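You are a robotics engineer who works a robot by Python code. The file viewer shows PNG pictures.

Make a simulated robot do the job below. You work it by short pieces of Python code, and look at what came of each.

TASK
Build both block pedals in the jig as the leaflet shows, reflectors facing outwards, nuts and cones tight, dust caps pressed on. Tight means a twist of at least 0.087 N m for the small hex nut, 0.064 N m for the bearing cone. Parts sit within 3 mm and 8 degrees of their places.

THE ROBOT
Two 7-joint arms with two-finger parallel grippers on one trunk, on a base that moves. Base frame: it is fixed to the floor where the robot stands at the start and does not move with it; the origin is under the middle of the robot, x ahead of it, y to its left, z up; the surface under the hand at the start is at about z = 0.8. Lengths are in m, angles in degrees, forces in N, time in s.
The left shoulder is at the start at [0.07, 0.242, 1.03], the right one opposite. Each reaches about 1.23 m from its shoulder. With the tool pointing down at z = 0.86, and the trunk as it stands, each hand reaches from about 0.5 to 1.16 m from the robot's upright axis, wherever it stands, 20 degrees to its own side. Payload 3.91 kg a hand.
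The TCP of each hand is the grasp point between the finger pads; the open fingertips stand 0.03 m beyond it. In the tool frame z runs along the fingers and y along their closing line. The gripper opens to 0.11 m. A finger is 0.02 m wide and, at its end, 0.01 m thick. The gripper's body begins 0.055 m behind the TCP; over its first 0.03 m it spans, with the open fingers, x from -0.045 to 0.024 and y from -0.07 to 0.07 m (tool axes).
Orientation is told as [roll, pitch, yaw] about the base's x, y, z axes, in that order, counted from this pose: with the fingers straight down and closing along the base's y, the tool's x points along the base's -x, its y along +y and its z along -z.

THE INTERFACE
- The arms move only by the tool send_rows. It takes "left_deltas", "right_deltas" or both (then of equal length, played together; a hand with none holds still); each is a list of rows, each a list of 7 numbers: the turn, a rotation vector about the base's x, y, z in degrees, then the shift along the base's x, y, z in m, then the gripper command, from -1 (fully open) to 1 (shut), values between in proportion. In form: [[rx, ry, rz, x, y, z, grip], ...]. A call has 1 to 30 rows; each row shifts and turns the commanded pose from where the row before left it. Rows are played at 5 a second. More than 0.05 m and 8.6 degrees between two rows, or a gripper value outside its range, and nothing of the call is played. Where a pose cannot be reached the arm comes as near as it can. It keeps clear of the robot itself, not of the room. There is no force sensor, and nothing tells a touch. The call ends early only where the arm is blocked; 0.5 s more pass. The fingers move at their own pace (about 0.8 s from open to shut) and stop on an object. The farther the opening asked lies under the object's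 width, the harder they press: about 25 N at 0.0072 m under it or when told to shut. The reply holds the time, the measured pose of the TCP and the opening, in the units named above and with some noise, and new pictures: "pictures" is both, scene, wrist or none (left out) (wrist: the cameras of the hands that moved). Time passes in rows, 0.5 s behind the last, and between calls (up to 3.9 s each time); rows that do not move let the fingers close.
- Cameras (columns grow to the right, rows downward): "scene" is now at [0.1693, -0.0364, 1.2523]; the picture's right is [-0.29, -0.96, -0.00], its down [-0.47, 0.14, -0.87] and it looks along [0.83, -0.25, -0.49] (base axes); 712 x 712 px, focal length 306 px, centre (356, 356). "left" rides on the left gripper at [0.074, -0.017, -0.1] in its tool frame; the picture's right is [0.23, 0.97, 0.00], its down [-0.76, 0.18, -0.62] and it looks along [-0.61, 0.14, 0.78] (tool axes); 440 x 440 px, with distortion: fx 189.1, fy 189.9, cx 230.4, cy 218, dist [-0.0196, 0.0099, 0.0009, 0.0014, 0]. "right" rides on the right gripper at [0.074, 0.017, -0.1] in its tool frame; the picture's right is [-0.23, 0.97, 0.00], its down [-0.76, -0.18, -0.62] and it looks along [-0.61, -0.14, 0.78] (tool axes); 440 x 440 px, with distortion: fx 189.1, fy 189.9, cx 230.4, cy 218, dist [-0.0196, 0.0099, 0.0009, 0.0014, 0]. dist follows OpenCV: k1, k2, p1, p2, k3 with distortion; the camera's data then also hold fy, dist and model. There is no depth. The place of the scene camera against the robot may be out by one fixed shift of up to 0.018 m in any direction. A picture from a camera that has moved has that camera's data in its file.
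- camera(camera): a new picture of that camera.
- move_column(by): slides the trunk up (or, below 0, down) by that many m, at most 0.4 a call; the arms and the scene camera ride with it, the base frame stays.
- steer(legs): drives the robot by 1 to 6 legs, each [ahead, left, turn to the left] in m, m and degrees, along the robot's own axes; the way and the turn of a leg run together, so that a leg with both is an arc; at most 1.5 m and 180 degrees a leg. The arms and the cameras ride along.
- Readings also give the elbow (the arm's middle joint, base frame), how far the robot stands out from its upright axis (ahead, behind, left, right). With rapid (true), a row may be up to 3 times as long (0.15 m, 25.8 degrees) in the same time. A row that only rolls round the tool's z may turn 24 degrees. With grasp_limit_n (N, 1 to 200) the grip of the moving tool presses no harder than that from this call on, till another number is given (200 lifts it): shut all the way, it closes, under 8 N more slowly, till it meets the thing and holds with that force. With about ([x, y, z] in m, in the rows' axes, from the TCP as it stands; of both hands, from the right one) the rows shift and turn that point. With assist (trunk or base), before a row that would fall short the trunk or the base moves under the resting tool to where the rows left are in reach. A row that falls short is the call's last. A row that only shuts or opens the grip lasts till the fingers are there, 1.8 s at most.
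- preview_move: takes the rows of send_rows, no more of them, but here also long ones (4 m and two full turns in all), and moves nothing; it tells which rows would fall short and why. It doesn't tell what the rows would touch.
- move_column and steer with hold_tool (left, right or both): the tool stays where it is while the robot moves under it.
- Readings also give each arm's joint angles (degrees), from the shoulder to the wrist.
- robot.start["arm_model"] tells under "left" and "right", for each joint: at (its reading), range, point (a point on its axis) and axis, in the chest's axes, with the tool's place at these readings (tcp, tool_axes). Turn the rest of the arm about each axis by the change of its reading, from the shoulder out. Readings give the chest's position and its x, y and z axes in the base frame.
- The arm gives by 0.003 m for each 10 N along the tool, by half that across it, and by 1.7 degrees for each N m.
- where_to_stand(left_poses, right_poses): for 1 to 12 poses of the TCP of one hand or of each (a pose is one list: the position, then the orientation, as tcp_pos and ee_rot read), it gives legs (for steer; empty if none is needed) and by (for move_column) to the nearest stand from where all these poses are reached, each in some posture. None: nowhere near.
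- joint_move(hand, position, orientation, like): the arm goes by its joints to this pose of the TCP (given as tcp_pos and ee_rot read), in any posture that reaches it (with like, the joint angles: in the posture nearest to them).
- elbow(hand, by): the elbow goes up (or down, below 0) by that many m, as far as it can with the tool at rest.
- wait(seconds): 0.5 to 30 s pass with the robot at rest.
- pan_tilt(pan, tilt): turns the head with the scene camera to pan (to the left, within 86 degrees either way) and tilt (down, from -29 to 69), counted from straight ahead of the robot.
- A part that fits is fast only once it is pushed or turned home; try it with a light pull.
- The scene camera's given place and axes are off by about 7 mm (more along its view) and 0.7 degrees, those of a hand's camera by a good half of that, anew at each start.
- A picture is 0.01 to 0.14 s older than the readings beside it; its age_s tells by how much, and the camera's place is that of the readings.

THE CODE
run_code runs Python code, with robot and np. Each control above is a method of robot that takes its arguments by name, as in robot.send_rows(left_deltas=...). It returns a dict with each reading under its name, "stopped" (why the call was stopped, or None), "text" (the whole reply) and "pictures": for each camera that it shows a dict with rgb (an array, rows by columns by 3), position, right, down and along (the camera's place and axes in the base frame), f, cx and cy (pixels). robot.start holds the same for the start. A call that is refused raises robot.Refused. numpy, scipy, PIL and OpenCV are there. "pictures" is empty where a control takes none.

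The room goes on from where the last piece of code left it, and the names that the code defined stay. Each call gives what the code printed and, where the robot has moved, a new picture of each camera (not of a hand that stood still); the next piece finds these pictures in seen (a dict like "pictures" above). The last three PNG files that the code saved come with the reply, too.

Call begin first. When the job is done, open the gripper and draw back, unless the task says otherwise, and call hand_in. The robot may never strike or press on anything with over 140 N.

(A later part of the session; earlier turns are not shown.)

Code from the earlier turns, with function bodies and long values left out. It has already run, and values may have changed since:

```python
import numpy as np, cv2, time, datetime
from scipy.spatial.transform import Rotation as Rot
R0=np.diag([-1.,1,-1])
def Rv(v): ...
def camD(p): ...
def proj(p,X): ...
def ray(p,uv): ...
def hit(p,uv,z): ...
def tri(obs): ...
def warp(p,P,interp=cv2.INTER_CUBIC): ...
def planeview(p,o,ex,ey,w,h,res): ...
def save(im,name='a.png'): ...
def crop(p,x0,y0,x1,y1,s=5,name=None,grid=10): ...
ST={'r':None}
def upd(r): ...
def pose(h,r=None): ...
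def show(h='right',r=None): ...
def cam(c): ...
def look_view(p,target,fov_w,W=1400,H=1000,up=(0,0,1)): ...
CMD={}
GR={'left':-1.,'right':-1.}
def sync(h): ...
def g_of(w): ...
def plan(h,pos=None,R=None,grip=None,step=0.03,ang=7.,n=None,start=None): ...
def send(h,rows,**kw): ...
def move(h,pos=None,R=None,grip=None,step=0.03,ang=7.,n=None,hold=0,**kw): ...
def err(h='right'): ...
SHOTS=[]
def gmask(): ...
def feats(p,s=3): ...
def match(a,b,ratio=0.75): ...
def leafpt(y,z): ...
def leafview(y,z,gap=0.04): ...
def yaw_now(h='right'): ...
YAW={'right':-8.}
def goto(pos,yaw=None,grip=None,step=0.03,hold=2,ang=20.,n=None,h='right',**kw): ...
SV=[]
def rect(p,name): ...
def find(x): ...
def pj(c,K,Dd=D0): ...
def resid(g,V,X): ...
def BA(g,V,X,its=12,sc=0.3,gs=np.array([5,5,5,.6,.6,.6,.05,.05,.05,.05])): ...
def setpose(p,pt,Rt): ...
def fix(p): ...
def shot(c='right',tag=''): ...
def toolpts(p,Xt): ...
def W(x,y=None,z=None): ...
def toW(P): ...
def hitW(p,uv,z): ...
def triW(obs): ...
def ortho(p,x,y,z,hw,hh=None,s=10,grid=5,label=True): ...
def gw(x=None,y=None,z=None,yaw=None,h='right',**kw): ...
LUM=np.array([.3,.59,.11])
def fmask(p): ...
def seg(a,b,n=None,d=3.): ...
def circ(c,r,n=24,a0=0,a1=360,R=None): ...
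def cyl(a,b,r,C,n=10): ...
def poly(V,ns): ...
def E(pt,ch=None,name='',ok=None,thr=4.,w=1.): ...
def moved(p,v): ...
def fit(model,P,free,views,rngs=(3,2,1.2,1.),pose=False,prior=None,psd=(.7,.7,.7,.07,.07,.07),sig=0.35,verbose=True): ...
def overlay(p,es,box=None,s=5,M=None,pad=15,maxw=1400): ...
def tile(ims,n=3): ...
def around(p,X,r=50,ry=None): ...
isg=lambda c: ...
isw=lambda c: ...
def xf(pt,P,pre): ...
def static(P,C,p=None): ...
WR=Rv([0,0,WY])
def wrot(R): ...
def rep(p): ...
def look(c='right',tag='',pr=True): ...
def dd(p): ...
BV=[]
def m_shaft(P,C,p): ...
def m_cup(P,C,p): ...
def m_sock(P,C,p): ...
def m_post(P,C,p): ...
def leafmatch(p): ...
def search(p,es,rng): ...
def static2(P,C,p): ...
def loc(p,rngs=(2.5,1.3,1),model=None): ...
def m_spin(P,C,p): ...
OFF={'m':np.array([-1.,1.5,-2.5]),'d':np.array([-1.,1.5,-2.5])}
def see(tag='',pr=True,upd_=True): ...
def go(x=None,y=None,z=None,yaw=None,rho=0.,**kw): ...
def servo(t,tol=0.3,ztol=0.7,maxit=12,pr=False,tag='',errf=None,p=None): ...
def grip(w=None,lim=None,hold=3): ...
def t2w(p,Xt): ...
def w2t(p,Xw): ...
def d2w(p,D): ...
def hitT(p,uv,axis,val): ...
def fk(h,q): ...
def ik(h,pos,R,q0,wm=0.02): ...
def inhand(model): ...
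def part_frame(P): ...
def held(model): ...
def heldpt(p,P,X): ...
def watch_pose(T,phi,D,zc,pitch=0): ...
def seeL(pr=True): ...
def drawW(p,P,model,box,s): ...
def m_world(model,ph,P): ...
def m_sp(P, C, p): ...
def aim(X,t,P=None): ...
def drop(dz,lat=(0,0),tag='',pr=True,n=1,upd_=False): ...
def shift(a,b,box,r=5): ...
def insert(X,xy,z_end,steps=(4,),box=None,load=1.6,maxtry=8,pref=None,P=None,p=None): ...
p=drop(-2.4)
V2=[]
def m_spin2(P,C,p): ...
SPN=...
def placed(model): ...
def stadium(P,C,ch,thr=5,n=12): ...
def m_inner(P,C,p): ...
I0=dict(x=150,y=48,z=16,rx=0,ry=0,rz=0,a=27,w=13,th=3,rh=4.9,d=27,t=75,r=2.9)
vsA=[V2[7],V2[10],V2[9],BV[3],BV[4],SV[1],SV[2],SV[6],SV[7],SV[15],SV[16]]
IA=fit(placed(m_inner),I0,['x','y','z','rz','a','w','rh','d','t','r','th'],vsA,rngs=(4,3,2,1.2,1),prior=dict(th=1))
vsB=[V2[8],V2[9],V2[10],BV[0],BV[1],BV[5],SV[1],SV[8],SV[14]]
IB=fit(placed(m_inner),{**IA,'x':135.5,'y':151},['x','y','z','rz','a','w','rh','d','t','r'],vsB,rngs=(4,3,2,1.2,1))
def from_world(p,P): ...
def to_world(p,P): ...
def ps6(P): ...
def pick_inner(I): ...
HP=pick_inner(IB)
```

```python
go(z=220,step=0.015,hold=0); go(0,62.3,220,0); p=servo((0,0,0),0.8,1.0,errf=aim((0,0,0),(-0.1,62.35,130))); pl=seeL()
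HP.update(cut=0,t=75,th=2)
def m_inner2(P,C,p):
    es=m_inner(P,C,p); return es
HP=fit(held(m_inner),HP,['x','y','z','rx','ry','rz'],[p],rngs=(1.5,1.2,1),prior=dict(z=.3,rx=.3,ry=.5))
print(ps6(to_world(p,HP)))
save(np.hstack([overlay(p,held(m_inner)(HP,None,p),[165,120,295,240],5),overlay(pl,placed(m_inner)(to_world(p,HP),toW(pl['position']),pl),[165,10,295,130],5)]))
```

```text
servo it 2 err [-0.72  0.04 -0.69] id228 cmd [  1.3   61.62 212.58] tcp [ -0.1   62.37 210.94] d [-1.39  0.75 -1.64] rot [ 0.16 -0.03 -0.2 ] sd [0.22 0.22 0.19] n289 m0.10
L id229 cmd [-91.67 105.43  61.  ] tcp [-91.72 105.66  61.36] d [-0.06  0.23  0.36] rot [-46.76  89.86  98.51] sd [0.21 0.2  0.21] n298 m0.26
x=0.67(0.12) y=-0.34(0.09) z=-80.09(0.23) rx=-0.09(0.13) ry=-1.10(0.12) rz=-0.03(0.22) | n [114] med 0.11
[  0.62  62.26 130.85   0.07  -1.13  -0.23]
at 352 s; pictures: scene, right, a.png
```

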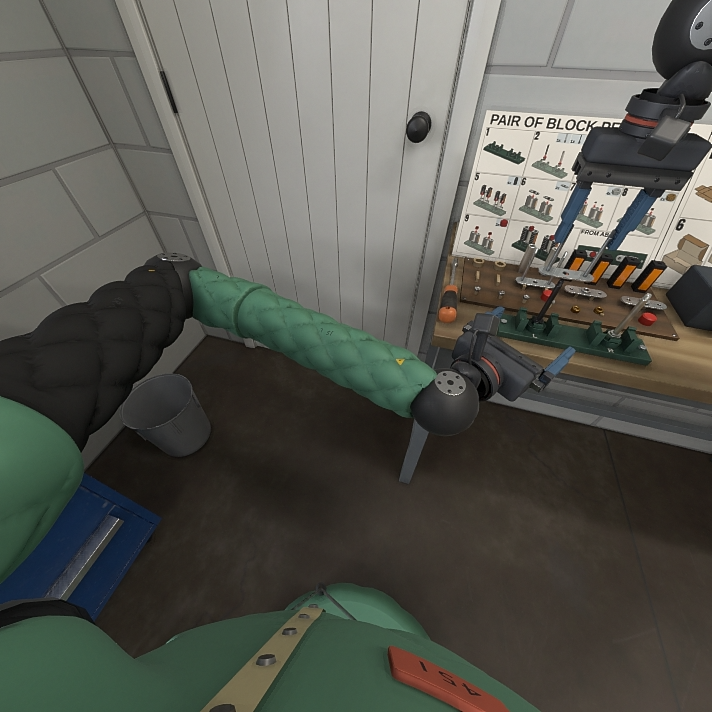

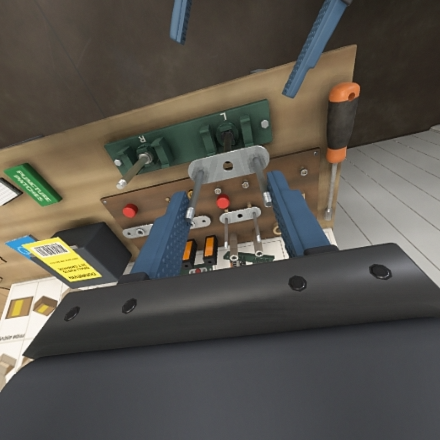

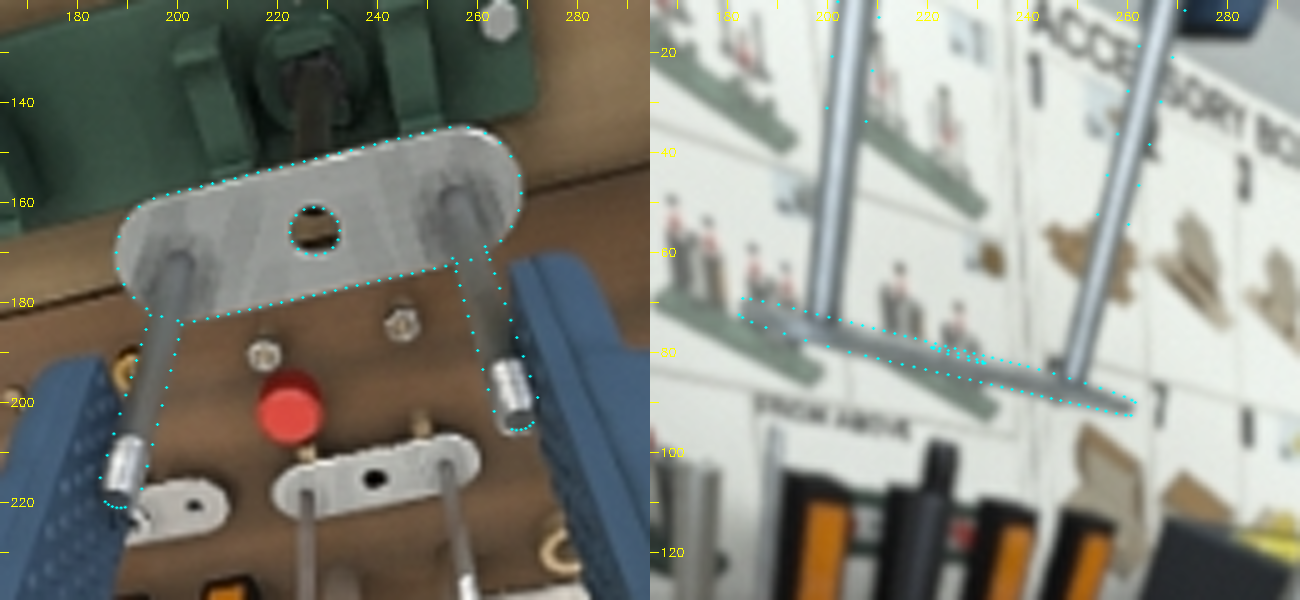

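```python
def both(model,ph):
    def m(P,C,p): return held(model)(P,C,p) if p['cam']=='right' else m_world(model,ph,P)(P,C,p)
    return m
def m_inner_b(P,C,p):
    if p['cam']=='right': return m_inner({**P,'th':0.7},C,p)
    es=[]
    for sg in (1,-1):
        s1,s2=cyl((0,sg*P['d'],4),(0,sg*P['d'],45),P['r']+.1,C,16); es+=[E(s1,-LUM,thr=3),E(s2,-LUM,thr=3)]
    es.append(E(seg((-13,27,-3),(-13,-27,-3),20),None,thr=3,w=.3))
    return es
HP=fit(both(m_inner_b,p),HP,['x','y','z','rx','ry','rz','t'],[p,pl],rngs=(1.5,1.2,1),prior=dict(z=.3,rx=.3,ry=1,t=1))
print(ps6(to_world(p,HP)))
hole=(0,0,-3)
p=servo((0,0,0),0.3,0.6,errf=aim(hole,(-0.1,62.35,119.6)),p=p); pl=seeL()
save(np.hstack([crop(p,165,120,295,240,5),crop(pl,165,30,295,150,5)]))
```

```text
x=0.59(0.09) y=-0.16(0.08) z=-79.90(0.15) rx=-0.12(0.12) ry=-0.63(0.21) rz=-0.20(0.15) t=74.03(0.43) | n [114, 70] med 0.22
[  0.53  62.43 131.04   0.04  -0.66  -0.41]
servo it 12 err [-0.85 -1.31 -0.36] id241 cmd [ -0.3   62.22 203.08] tcp [  0.03  63.71 202.87] d [ 0.33  1.48 -0.21] rot [ 0.09 -0.07 -0.2 ] sd [0.21 0.2  0.17] n293 m0.10
L id242 cmd [-91.67 105.43  61.  ] tcp [-91.83 105.68  61.5 ] d [-0.17  0.25  0.5 ] rot [-41.24  89.85 104.02] sd [0.22 0.2  0.22] n291 m0.28
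at 361 s; pictures: scene, right, a.png
```

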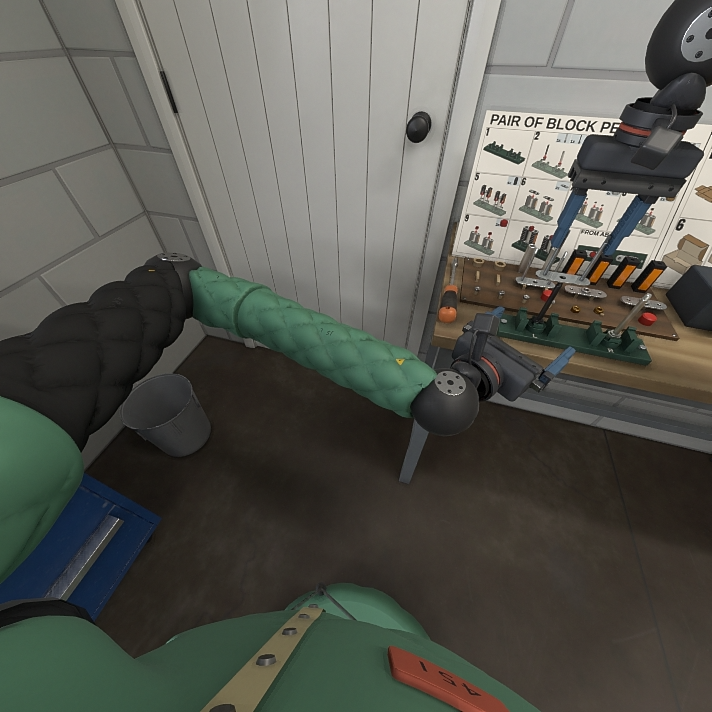

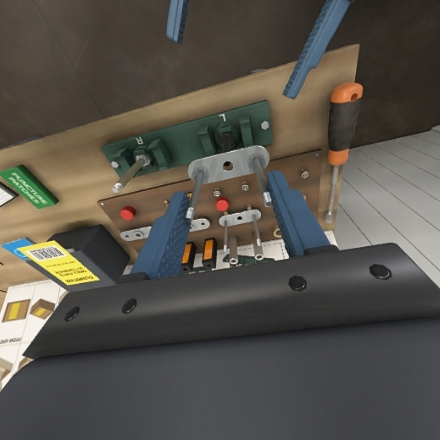

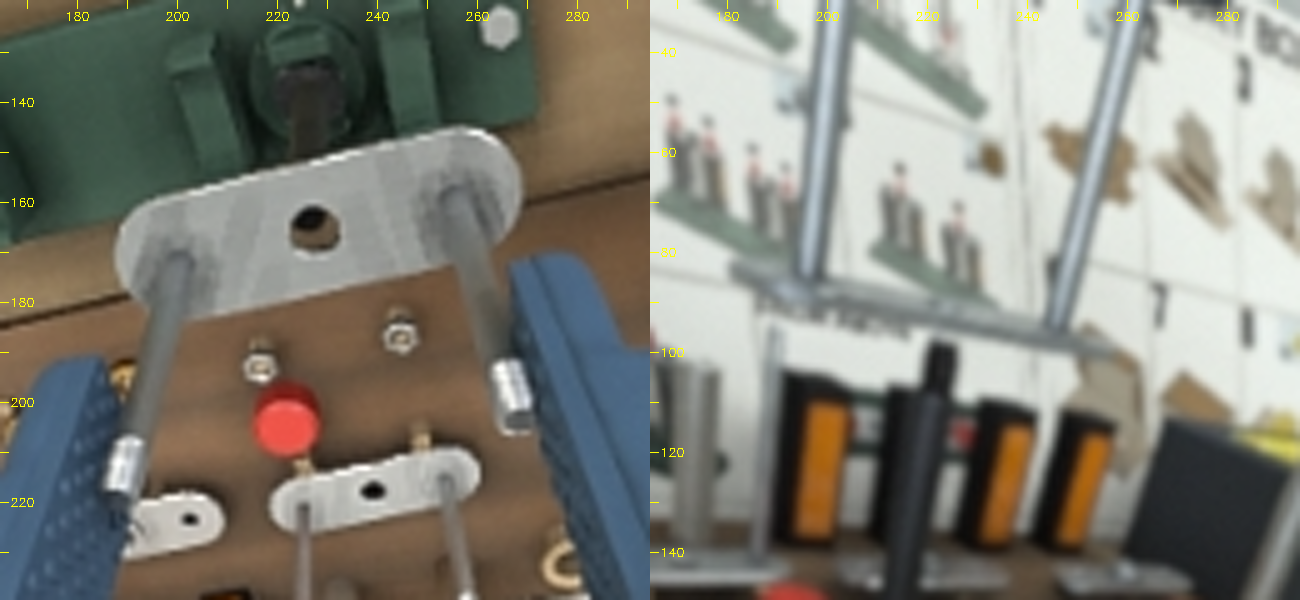

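```python
for q in SHOTS[228:242]:
    if q['cam']=='right': print(q['id'],np.round(toW(q['cmd']['right'][0]),2),np.round(dd(q),2),np.round(toW(q['tp0'])-toW(q['tp']),2))
D=np.array([dd(q) for q in SHOTS[159:169]+SHOTS[184:191]+SHOTS[230:242] if q['cam']=='right']); print(np.round(D.T,2))
```

```text
228 [  1.3   61.62 212.58] [-1.39  0.75 -1.64] [1.01 0.23 0.19]
230 [  0.67  61.49 204.21] [ 0.07  2.02 -0.86] [ 0.52 -0.09 -0.52]
231 [ -0.3   60.76 203.63] [ 0.81  1.5  -1.45] [ 0.36  0.2  -0.14]
232 [ -1.13  60.97 203.94] [ 0.18  1.85 -0.24] [0.13 0.35 0.44]
233 [ -0.9   60.69 203.1 ] [-0.24  0.47 -1.53] [ 0.74  0.49 -0.13]
234 [ -0.63  61.62 203.85] [-1.    0.43 -0.34] [0.46 0.22 0.23]
235 [ -0.09  61.74 203.1 ] [-0.68  0.29  0.06] [0.82 0.48 0.19]
236 [ -0.19  61.95 202.72] [-1.51 -0.04  0.51] [ 0.43  0.29 -0.45]
237 [  0.39  62.14 202.29] [-1.45  0.49 -0.48] [ 0.64 -0.78  0.03]
238 [  0.48  61.93 202.86] [-0.35  0.43 -0.5 ] [ 0.62 -0.72  0.08]
239 [ -0.22  61.95 202.93] [-0.93  0.11 -1.49] [ 0.32  0.25 -0.59]
240 [  0.05  62.22 203.65] [-0.35  0.15 -0.48] [0.63 0.83 0.72]
241 [ -0.3   62.22 203.08] [ 0.33  1.48 -0.21] [ 0.55 -0.13  0.13]
[[ 1.14  1.22  1.12  1.99  0.53  1.38  0.4  -0.55  0.08  0.14  1.31  1.27  0.04  1.12  1.51  0.74  1.03  0.07  0.81  0.18 -0.24 -1.   -0.68 -1.51 -1.45 -0.35
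  -0.93 -0.35  0.33]
 [ 1.21  1.32  1.2   1.1   2.25  1.39  1.26  0.77  0.29  0.64 -0.33  0.68 -0.41  0.76  0.06  0.23  0.35  2.02  1.5   1.85  0.47  0.43  0.29 -0.04  0.49  0.43
   0.11  0.15  1.48]
 [ 0.01 -0.64  0.24 -0.34 -0.37 -0.24 -0.54 -0.49 -0.4  -0.02 -1.12 -1.32 -0.59 -0.04 -0.15 -1.26 -1.46 -0.86 -1.45 -0.24 -1.53 -0.34  0.06  0.51 -0.48 -0.5
  -1.49 -0.48 -0.21]]
at 361 s; pictures: none, as the robot has not moved
```

```python
def servo(t,tol=0.3,ztol=1.2,maxit=25,pr=False,tag='',errf=None,p=None):
    t=np.array(t,float)
    for it in range(maxit+1):
        if it or p is None: p=see(tag,pr)
        e=t-toW(p['tp']) if errf is None else errf(p)
        if (np.hypot(e[0],e[1])<tol*(1+max(0,it-12)*0.05) and abs(e[2])<ztol) or it==maxit: break
        c=toW(CMD['right'][0]); new=toW(p['tp'])+e-(OFF['m']+0.35*(OFF['d']-OFF['m'])); dv=new-c; g=GR['right']
        if np.linalg.norm(dv)<1.25:
            dv[2]=np.sign(dv[2] if abs(dv[2])>0.05 else 1)*np.sqrt(1.25**2-dv[0]**2-dv[1]**2)
        n=int(np.ceil(np.linalg.norm(dv)/15))
        send('right',[[0,0,0,*(WR@dv/1000/n),g]]*n+[[0]*6+[g]])
    print('servo it',it,'err',np.round(e,2),rep(p)); return p
p=servo((0,0,0),0.4,1.0,errf=aim(hole,(-0.1,62.35,120)),p=p)
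p,ok=insert(hole,(-0.1,62.35),100,steps=(5,4,3,4,4),box=(205,152,250,176),p=p); pl=seeL()
save(np.hstack([crop(p,165,120,295,240,5),crop(pl,165,50,295,170,5)]))
```

```text
servo it 8 err [-0.14 -0.11  0.57] id250 cmd [ -0.43  61.11 202.78] tcp [ -0.69  62.52 202.33] d [-0.26  1.4  -0.45] rot [ 0.08 -0.07 -0.2 ] sd [0.21 0.21 0.17] n297 m0.11
   at [  0.04  62.46 119.43] lag -0.18 slip (array([0., 0.]), 1.0)
   at [  0.    62.29 115.22] lag 0.61 slip (array([0., 0.]), 0.98)
   at [ -0.1   61.93 111.43] lag 0.83 slip (array([-0.25 ,  0.125]), 0.93)
   at [ -0.33  62.2  107.78] lag 0.18 slip (array([-0.125,  0.   ]), 0.86)
   at [ -0.35  61.89 103.99] lag 0.39 slip (array([ 0.   , -0.125]), 0.77)
   at [ 0.29 62.97 99.94] lag 0.34 slip (array([-0.125, -0.125]), 0.74)
L id256 cmd [-91.67 105.43  61.  ] tcp [-91.78 105.84  61.3 ] d [-0.11  0.4   0.3 ] rot [-50.8   89.87  94.44] sd [0.21 0.19 0.22] n304 m0.28
at 368 s; pictures: scene, right, left, a.png
```

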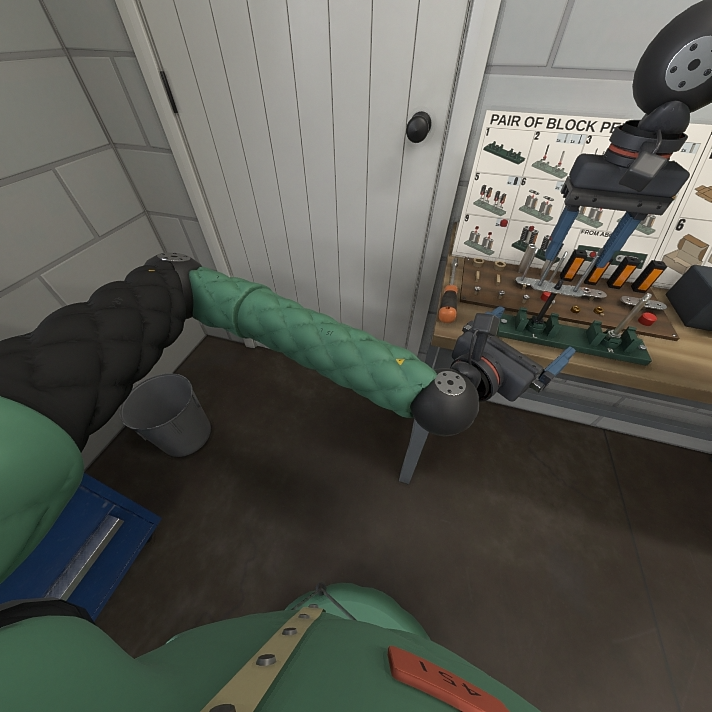

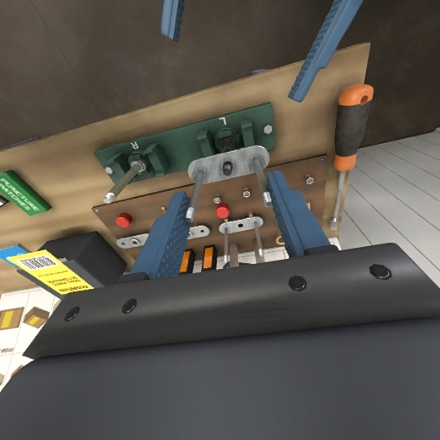

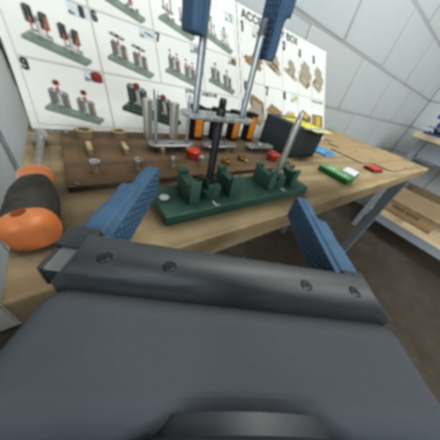

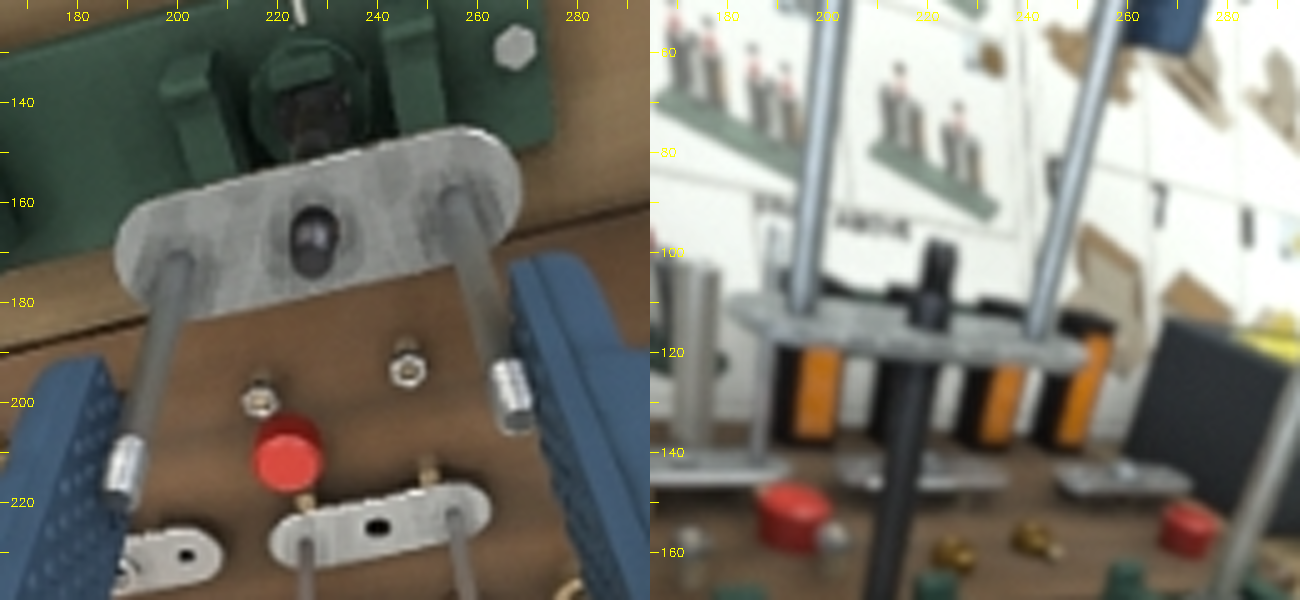

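```python
bx=(188,160,212,184)
p,ok=insert(hole,(-0.1,62.3),45,steps=(9,),p=p)
HP=fit(held(m_inner),{**HP,'th':.7},['x','y','rz'],[p],rngs=(1.5,1.2,1)); Wp=to_world(p,HP); print(ps6(Wp))
if abs(Wp['rz'])>0.15: goto(W(toW(CMD['right'][0])+[0,0,1.3]),YAW['right']-Wp['rz']); p=see()
p=servo((0,0,0),0.35,1.0,errf=aim(hole,(0,62.2,44)),p=p); print(ps6(to_world(p,HP)))
p,ok=insert(hole,(0,62.2),37.6,steps=(4,3),p=p,maxtry=5); pl=seeL()
save(np.hstack([crop(p,165,120,295,240,5),crop(pl,150,100,280,220,5)]))
```

```text
at [ 0.29 62.97 99.94] lag 0.34 slip None
   at [-0.6  63.44 91.23] lag 0.62 slip None
   at [-0.81 62.9  81.69] lag 0.09 slip None
   at [ 0.16 62.4  71.54] lag -1.06 slip None
   at [-1.13 61.26 63.32] lag -0.29 slip None
   at [-0.41 62.11 53.9 ] lag -0.71 slip None
   at [ 0.17 63.03 45.67] lag 0.06 slip None
   at [ 0.38 62.2  44.63] lag 0.39 slip None
x=0.47(0.06) y=-0.33(0.07) rz=-0.25(0.18) | n [108] med 0.18
[ 0.23 62.04 47.63  0.   -0.69 -0.44]
id264 cmd [  0.51  60.6  128.71] tcp [  0.35  62.32 128.84] d [-0.17  1.72  0.13] rot [ 0.1  -0.05  0.28] sd [0.13 0.12 0.12] n295 m0.13
servo it 9 err [-0.27 -0.01  0.82] id273 cmd [ -0.66  60.77 126.78] tcp [ -0.34  62.4  126.09] d [ 0.32  1.63 -0.69] rot [ 0.09 -0.07  0.26] sd [0.13 0.12 0.12] n285 m0.16
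[ 0.23 62.21 46.18 -0.03 -0.7   0.01]
   at [ 0.27 62.21 43.18] lag -0.08 slip None
   at [ 0.01 61.94 39.05] lag -0.22 slip None
   at [-0.08 61.84 37.25] lag 0.14 slip None
L id276 cmd [-91.67 105.43  61.  ] tcp [-91.92 105.37  61.21] d [-0.25 -0.07  0.21] rot [-57.34  89.85  87.96] sd [0.21 0.19 0.21] n274 m0.26
at 380 s; pictures: scene, right, left, a.png
```

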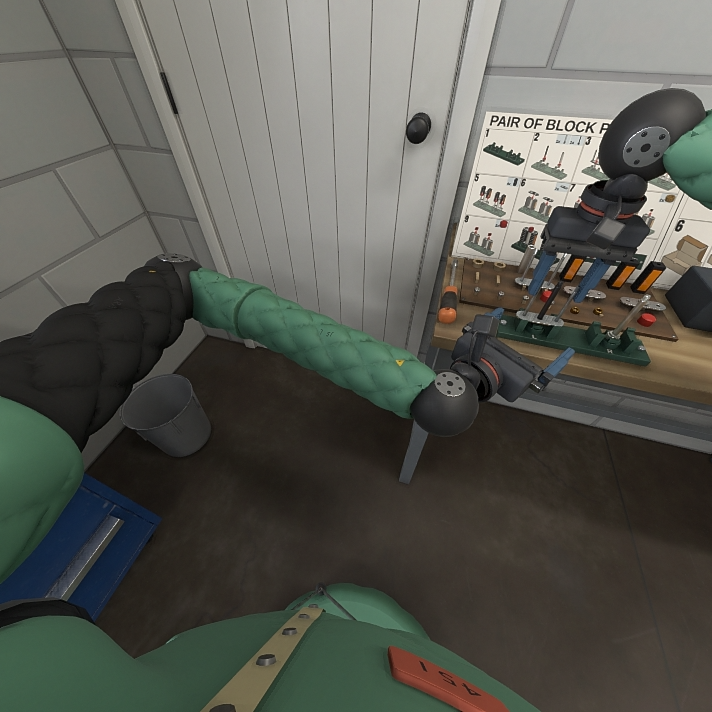

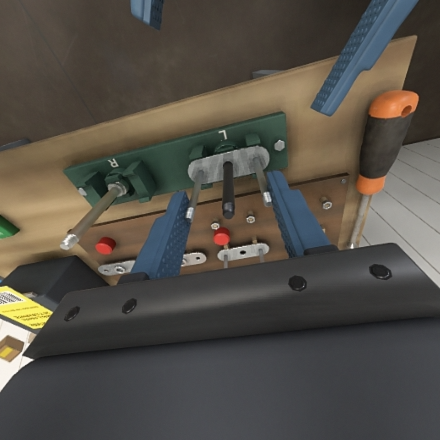

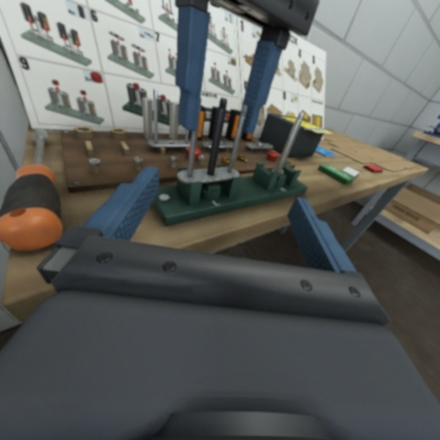

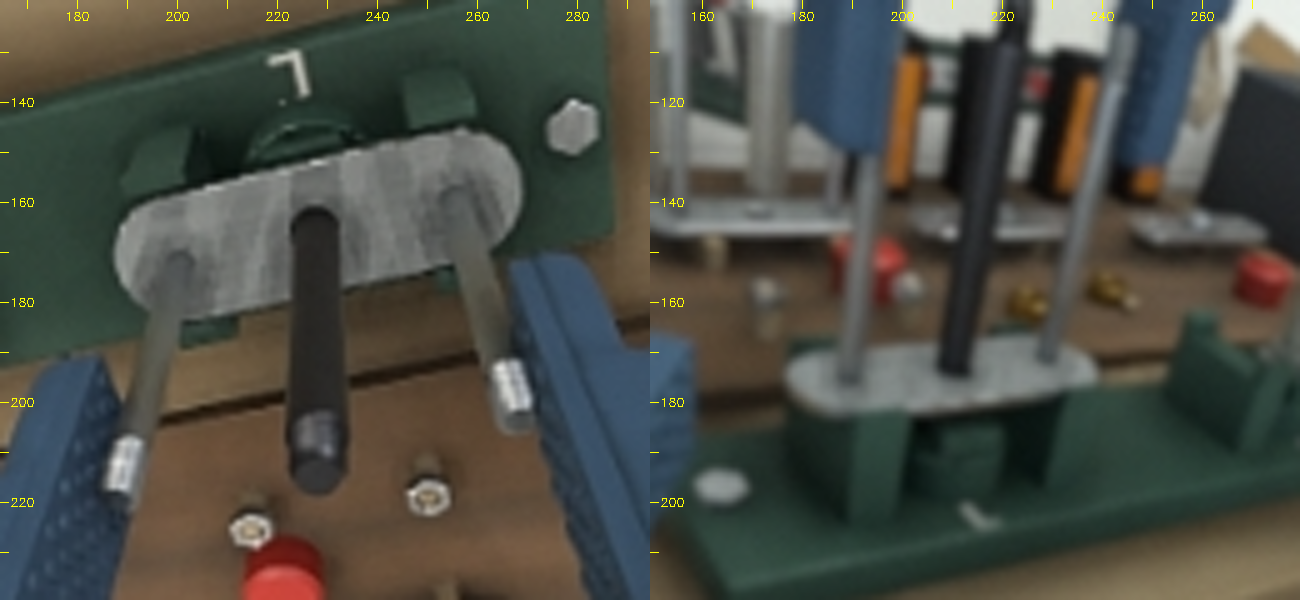

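```python
p=drop(2.6); print(heldpt(p,HP,hole)); p=drop(-1.8); print(heldpt(p,HP,hole)); grip(76); go(z=170,step=0.01); pa=see()
go(IA['x'],IA['y'],170,hold=0)
HP=pick_inner({**IA,'t':74.5})
crop(pa,165,100,295,220,5,'b.png');
```

```text
id277 cmd [ -0.8   60.9  118.03] tcp [ -0.77  61.92 118.92] d [0.03 1.01 0.89] rot [ 0.09 -0.14  0.25] sd [0.12 0.11 0.11] n282 m0.13
[-0.0554 61.715  36.0149]
id278 cmd [ -0.8   60.9  119.83] tcp [ -0.38  60.91 119.12] d [ 0.43  0.01 -0.7 ] rot [0.29 0.02 0.27] sd [0.12 0.11 0.11] n288 m0.12
[ 0.1039 60.9957 36.2199]
opening 75.6
id279 cmd [ -0.8   60.9  170.61] tcp [ -0.14  63.3  170.89] d [0.66 2.4  0.28] rot [-0.15 -0.07  0.28] sd [0.18 0.17 0.15] n305 m0.12
servo it 1 err [ 0.08 -0.05 -0.6 ] id281 cmd [148.05  48.2  138.19] tcp [147.9   50.06 138.6 ] d [-0.15  1.86  0.41] rot [-0.07  0.19  1.31] sd [0.15 0.19 0.12] n112 m0.15
servo it 1 err [0.07 0.24 0.17] id283 cmd [147.81  48.86 102.  ] tcp [147.91  49.77 100.83] d [ 0.1   0.91 -1.17] rot [-0.08  0.2   1.28] sd [0.12 0.32 0.24] n67 m0.09
opening 59.1
id284 cmd [147.81  48.86 102.  ] tcp [148.13  49.88 101.46] d [ 0.32  1.01 -0.54] rot [0.13 0.11 1.31] sd [0.12 0.32 0.22] n71 m0.12
from pick [ -0.    -0.35 -80.63  -0.13  -0.11  -0.17]
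id285 cmd [147.81  48.86 125.53] tcp [147.18  50.1  124.93] d [-0.63  1.24 -0.6 ] rot [0.17 0.09 1.3 ] sd [0.14 0.23 0.14] n92 m0.15
0.0591
x=-0.15(0.12) y=-0.35(0.07) z=-80.52(0.25) rx=-0.00(0.15) ry=-0.47(0.31) rz=-0.01(0.22) | n [114] med 0.09
at 393 s; pictures: scene, right, left, a.png, b.png
```

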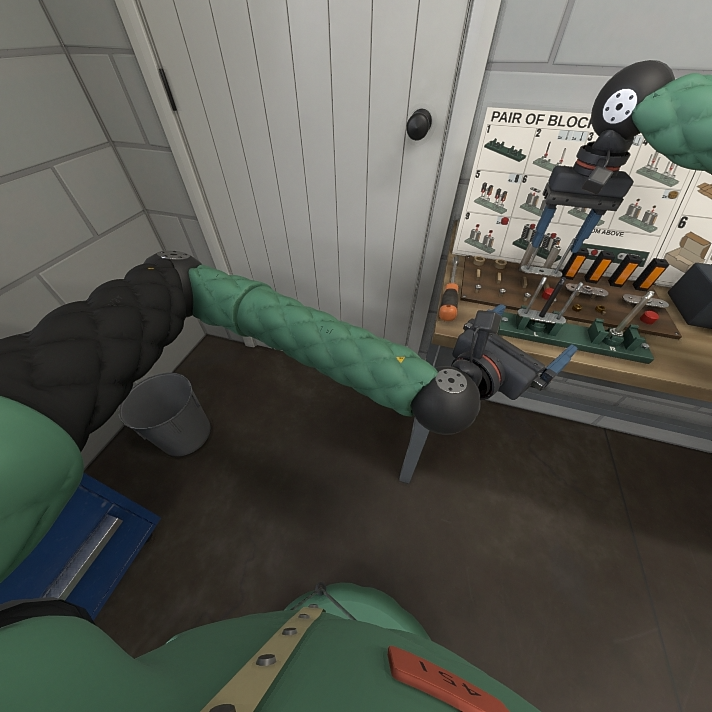

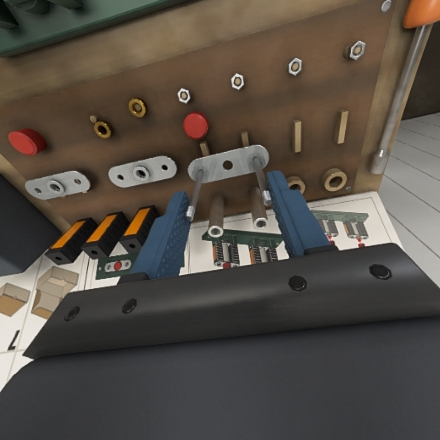

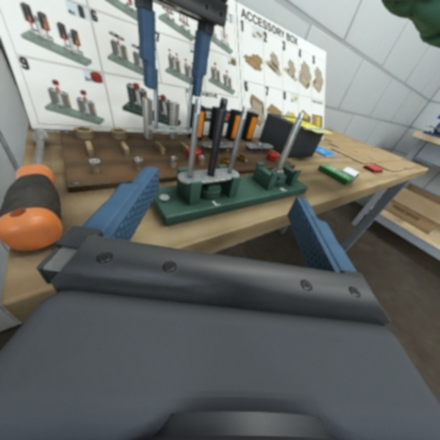

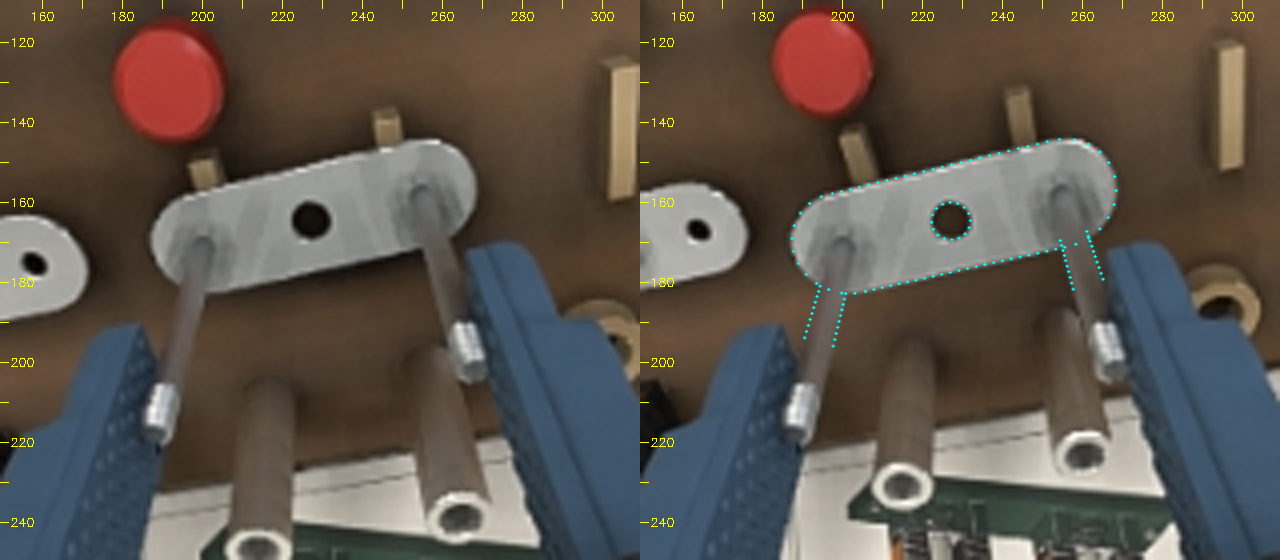

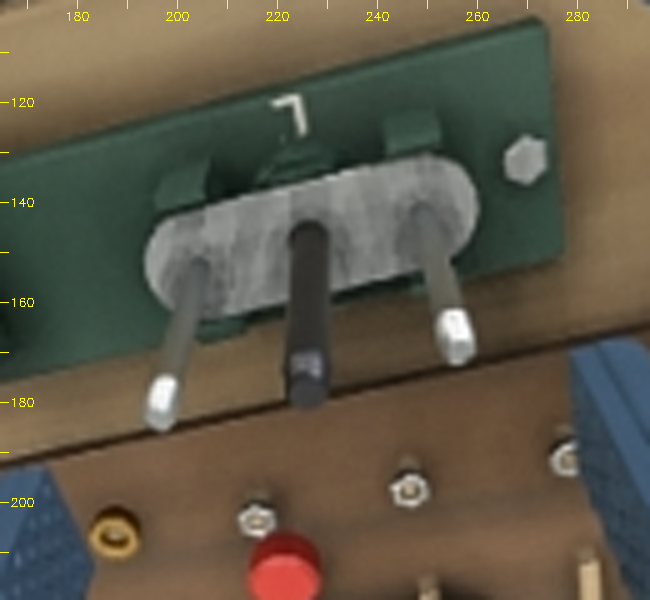

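```python
go(z=222,step=0.015,hold=0); go(0,-62,222,-0.1); p=servo((0,0,0),1.0,1.5,errf=aim(hole,(-0.1,-61.75,127)))
HP.update(cut=0,t=74.2)
HP=fit(held(m_inner),HP,['x','y','z','rx','ry','rz'],[p],rngs=(1.5,1.2,1),prior=dict(z=.2,rx=.3,ry=.5)); print(ps6(to_world(p,HP)))
p=servo((0,0,0),0.4,1.0,errf=aim(hole,(-0.1,-61.75,120)),p=p)
p,ok=insert(hole,(-0.1,-61.8),100,steps=(5,4,3,4,4),box=bx,p=p)
if ok:
    p,ok=insert(hole,(-0.1,-61.9),45,steps=(9,),p=p)
    HP=fit(held(m_inner),HP,['x','y','rz'],[p],rngs=(1.5,1.2,1)); Wp=to_world(p,HP); print(ps6(Wp))
save(crop(p,165,120,295,240,5))
```

```text
servo it 1 err [-0.28 -0.37 -0.02] id287 cmd [  0.2 -63.1 212.2] tcp [  0.73 -61.38 210.54] d [ 0.53  1.72 -1.66] rot [ 0.24  0.3  -0.21] sd [0.22 0.22 0.17] n289 m0.12
x=-0.16(0.09) y=-0.31(0.08) z=-80.49(0.17) rx=0.01(0.12) ry=-0.32(0.12) rz=-0.05(0.21) | n [116] med 0.13
[  0.15 -61.36 130.05   0.25  -0.03  -0.27]
servo it 2 err [0.09 0.25 0.92] id289 cmd [  0.76 -63.12 203.97] tcp [  0.41 -62.06 202.57] d [-0.35  1.07 -1.41] rot [ 0.25  0.31 -0.17] sd [0.21 0.22 0.17] n271 m0.09
   at [ -0.19 -62.   119.08] lag -0.00 slip (array([0., 0.]), 1.0)
   at [ -0.31 -62.11 115.03] lag 0.95 slip (array([0.   , 0.375]), 0.96)
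   at [  0.17 -61.28 110.4 ] lag 0.31 slip (array([0.   , 0.375]), 0.92)
   at [  0.59 -62.95 107.68] lag 0.60 slip (array([0.  , 0.25]), 0.9)
   at [ -0.83 -62.48 104.45] lag 1.37 slip (array([0.   , 0.125]), 0.87)
   at [ -0.17 -62.27 100.02] lag 0.94 slip (array([0.   , 0.125]), 0.85)
   at [  0.23 -61.07  98.32] lag 0.54 slip (array([0.   , 0.125]), 0.83)
   at [  0.23 -61.07  98.32] lag 0.54 slip None
   at [ -0.9  -61.77  89.87] lag 1.08 slip None
   at [  0.5  -61.43  79.98] lag 0.20 slip None
   at [ -1.35 -61.73  71.7 ] lag 0.92 slip None
   at [  0.77 -60.51  62.57] lag 0.79 slip None
   at [  1.28 -61.54  54.06] lag 1.28 slip None
   at [  0.   -62.69  45.72] lag 1.94 slip None
   at [  0.1  -61.11  44.42] lag 1.20 slip None
x=-0.22(0.06) y=-0.35(0.07) rz=0.04(0.17) | n [106] med 0.16
[  0.04 -61.16  47.42   0.21  -0.03  -0.14]
at 407 s; pictures: scene, right, a.png
```

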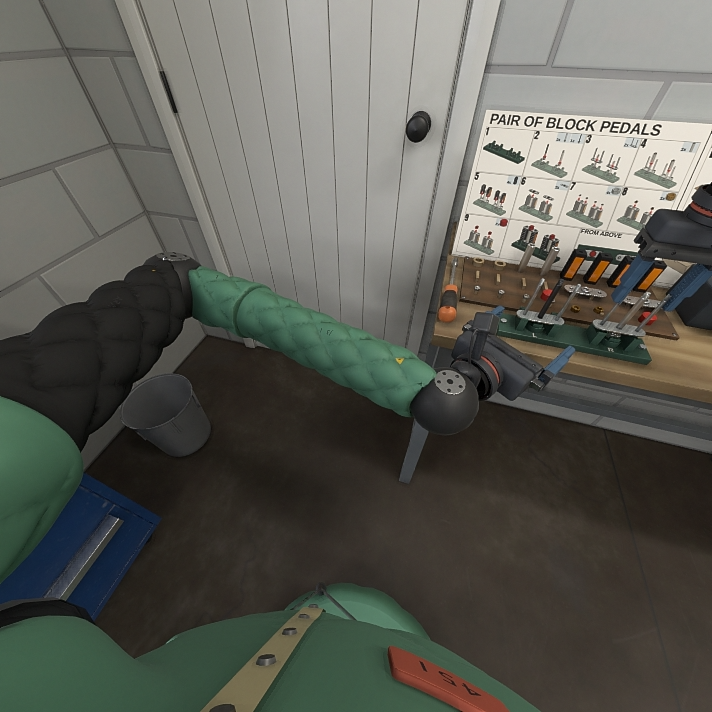

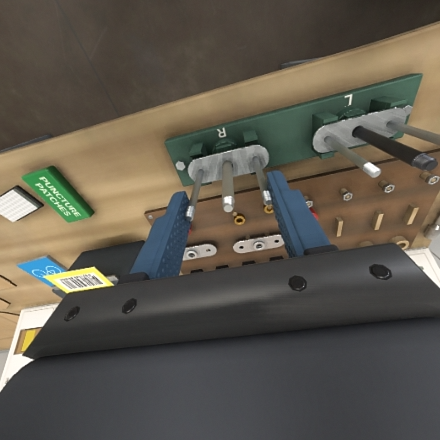

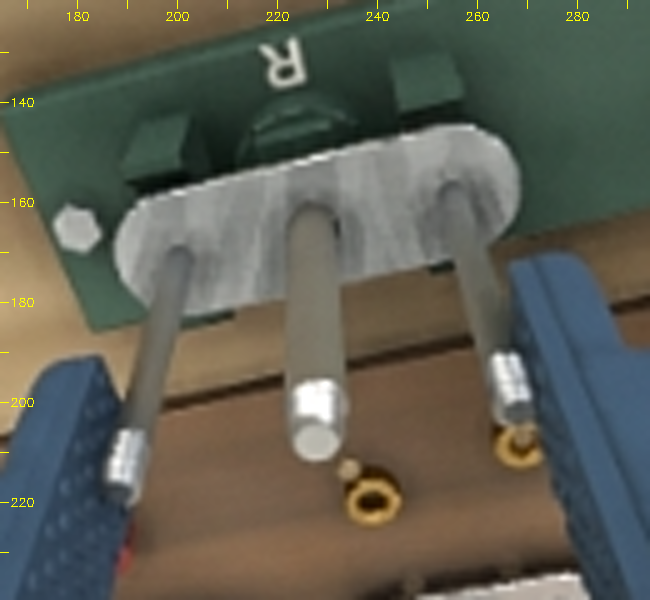

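```python
p=see(); p=servo((0,0,0),0.4,1.0,errf=aim(hole,(0,-61.9,44)),p=p); print(ps6(to_world(p,HP)))
p,ok=insert(hole,(0,-61.9),37.3,steps=(4,3),p=p,maxtry=5)
if ok:
    p=drop(2.6); print(heldpt(p,HP,hole)); p=drop(-1.8); print(heldpt(p,HP,hole)); grip(76); go(z=172,step=0.01); pa=see()
    V3=[pa]
    for a in [(40,0,172,0),(20,-30,172,-70),(20,50,172,-70),(20,40,172,70),(20,-50,172,70),(0,62,172,0)]:
        go(*a); V3.append(see(pr=False))
    PLT=[fit(placed(m_inner),{**IA,'x':0,'y':y,'z':39.5,'rz':0,'t':74.3},['x','y','z','rx','ry','rz','t'],V3,rngs=(2,1.2,1)) for y in (62,-62)]
    SPN=[fit(m_spin2,SPN[k],['x','y','ax','ay'],V3,rngs=(2,1.5,1,1),prior=dict(x=.3,y=.3)) for k in (0,1)]
    save(tile([overlay(q,placed(m_inner)(PLT[k],toW(q['position']),q),around(q,(0,62-124*k,75),55),4) for q,k in zip(V3,(1,1,1,0,0,1))]))
```

```text
id303 cmd [  0.19 -62.47 128.11] tcp [  0.68 -61.09 127.91] d [ 0.49  1.38 -0.2 ] rot [ 0.2   0.29 -0.17] sd [0.14 0.14 0.11] n246 m0.15
servo it 10 err [-0.34 -0.15 -0.32] id313 cmd [  1.   -63.08 127.13] tcp [  0.99 -61.73 127.81] d [-0.    1.35  0.68] rot [ 0.22  0.3  -0.17] sd [0.14 0.13 0.11] n244 m0.14
[  0.34 -61.76  47.32   0.23  -0.02  -0.14]
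   at [  0.34 -61.75  44.32] lag 0.33 slip None
   at [  0.01 -61.77  40.38] lag 0.39 slip None
   at [  0.01 -62.01  37.17] lag 0.18 slip None
id316 cmd [  0.82 -63.22 117.53] tcp [  0.37 -61.99 120.58] d [-0.45  1.23  3.05] rot [ 0.19  0.09 -0.16] sd [0.13 0.13 0.11] n231 m0.14
[  0.0252 -62.0471  37.0941]
id317 cmd [  0.82 -63.22 119.33] tcp [  0.32 -61.72 120.6 ] d [-0.5   1.5   1.26] rot [ 0.07  0.11 -0.25] sd [0.13 0.13 0.11] n235 m0.15
[ -0.0493 -61.9666  37.1075]
opening 76.1
id318 cmd [  0.82 -63.22 171.65] tcp [ -0.37 -61.44 172.11] d [-1.19  1.78  0.46] rot [ 0.17  0.15 -0.26] sd [0.18 0.18 0.15] n292 m0.12
x=0.11(0.03) y=61.16(0.05) z=39.60(0.12) rx=-0.10(0.06) ry=0.08(0.05) rz=0.36(0.06) t=74.67(0.16) | n [122, 121, 91, 129, 125, 93, 122] med 0.17
x=0.21(0.03) y=-62.08(0.06) z=39.58(0.14) rx=0.04(0.08) ry=-0.02(0.05) rz=-0.32(0.06) t=74.84(0.20) | n [119, 118, 120, 114, 76, 117, 115] med 0.18
x=0.19(0.07) y=61.83(0.10) ax=-0.15(0.13) ay=-0.34(0.15) | n [43, 45, 46, 45, 44, 44, 45] med 0.16
x=-0.00(0.08) y=-61.98(0.13) ax=-0.05(0.13) ay=-0.11(0.19) | n [41, 44, 43, 44, 43, 42, 46] med 0.19
at 430 s; pictures: scene, right, left, a.png
```

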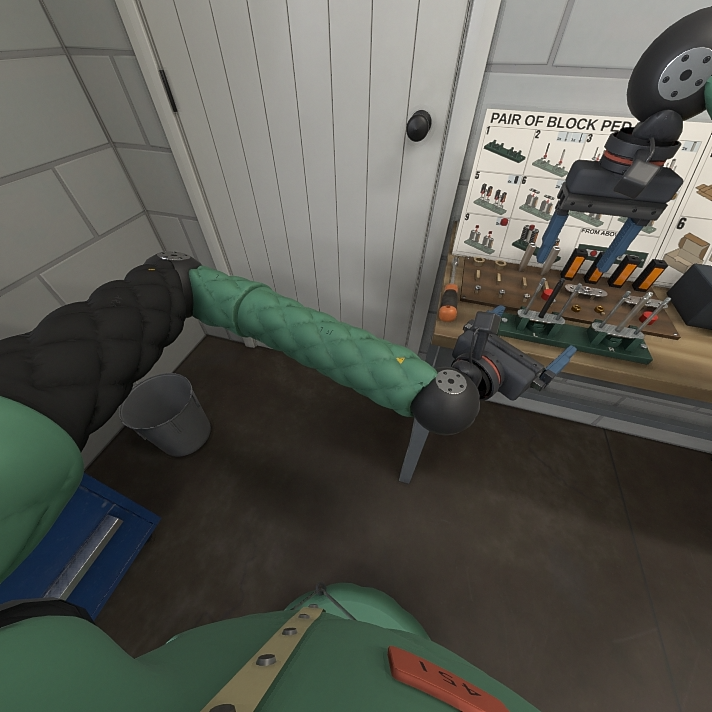

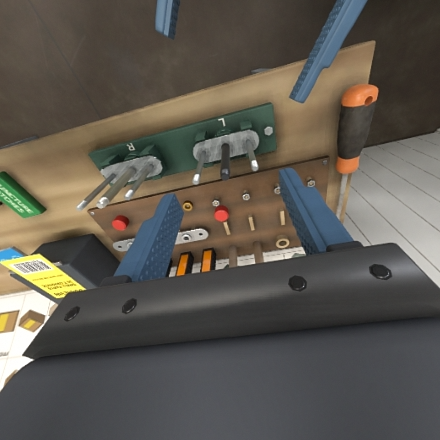

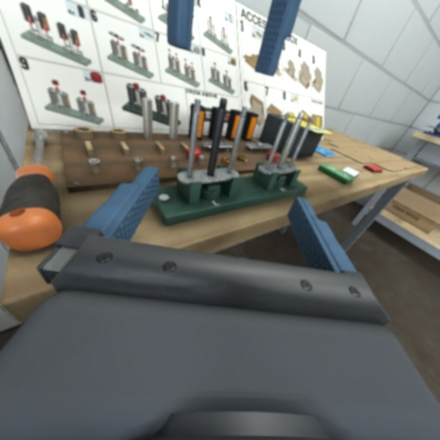

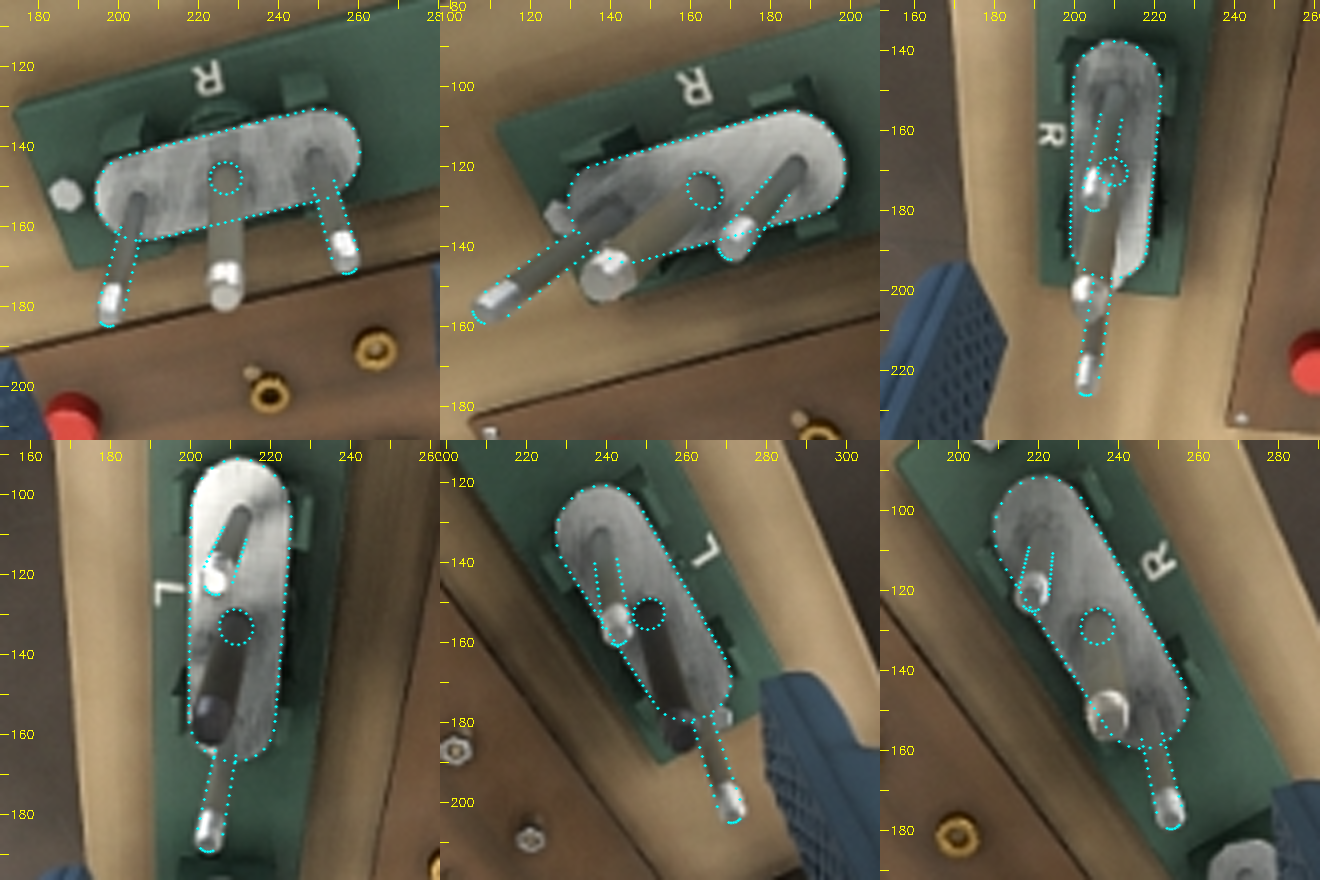

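```python
def m_tube(P,C,p):   # origin: middle of the underside
    L=P['L']; es=[]
    s1,s2=cyl((0,0,3),(0,0,L-P.get('cut',3)),P['r'],C,14); es+=[E(s1,None,thr=2.5),E(s2,None,thr=2.5)]
    az=np.degrees(np.arctan2(C[1],C[0]))
    es.append(E(circ((0,0,0),P['r'],12,az-65,az+65),None,thr=2.5,w=P.get('wb',1)))
    es.append(E(circ((0,0,L),P['r']-.2,12,az-60,az+60),LUM,thr=6)); es.append(E(circ((0,0,L),P['r']-.2,12,az+120,az+240),None,thr=6))
    es.append(E(circ((0,0,L),P['ri'],16),-LUM,thr=6))
    return es
vsT=[V2[7],V2[10],V2[9],BV[3],BV[4],SV[1],SV[2],SV[6],SV[7],SV[15],SHOTS[1],SHOTS[4],SHOTS[285],SHOTS[281]]
TB=[fit(placed(m_tube),dict(x=204,y=y,z=8,rx=0,ry=0,rz=0,L=66,r=7.5,ri=5,wb=.3),['x','y','L','r','ri'],vsT,rngs=(4,3,2,1.2,1)) for y in (72,24)]
save(tile([overlay(q,placed(m_tube)(TB[0],toW(q['position']),q)+placed(m_tube)(TB[1],toW(q['position']),q),around(q,(204,48,45),55),4) for q in (vsT[0],vsT[1],vsT[3],vsT[7],vsT[10],vsT[13])]))
```

```text
x=204.00(0.04) y=71.89(0.03) L=63.64(0.07) r=7.99(0.03) ri=4.86(0.04) | n 738 med 0.21
x=204.03(0.04) y=23.94(0.03) L=63.76(0.06) r=8.06(0.02) ri=4.81(0.03) | n 903 med 0.20
at 430 s; pictures: a.png
```

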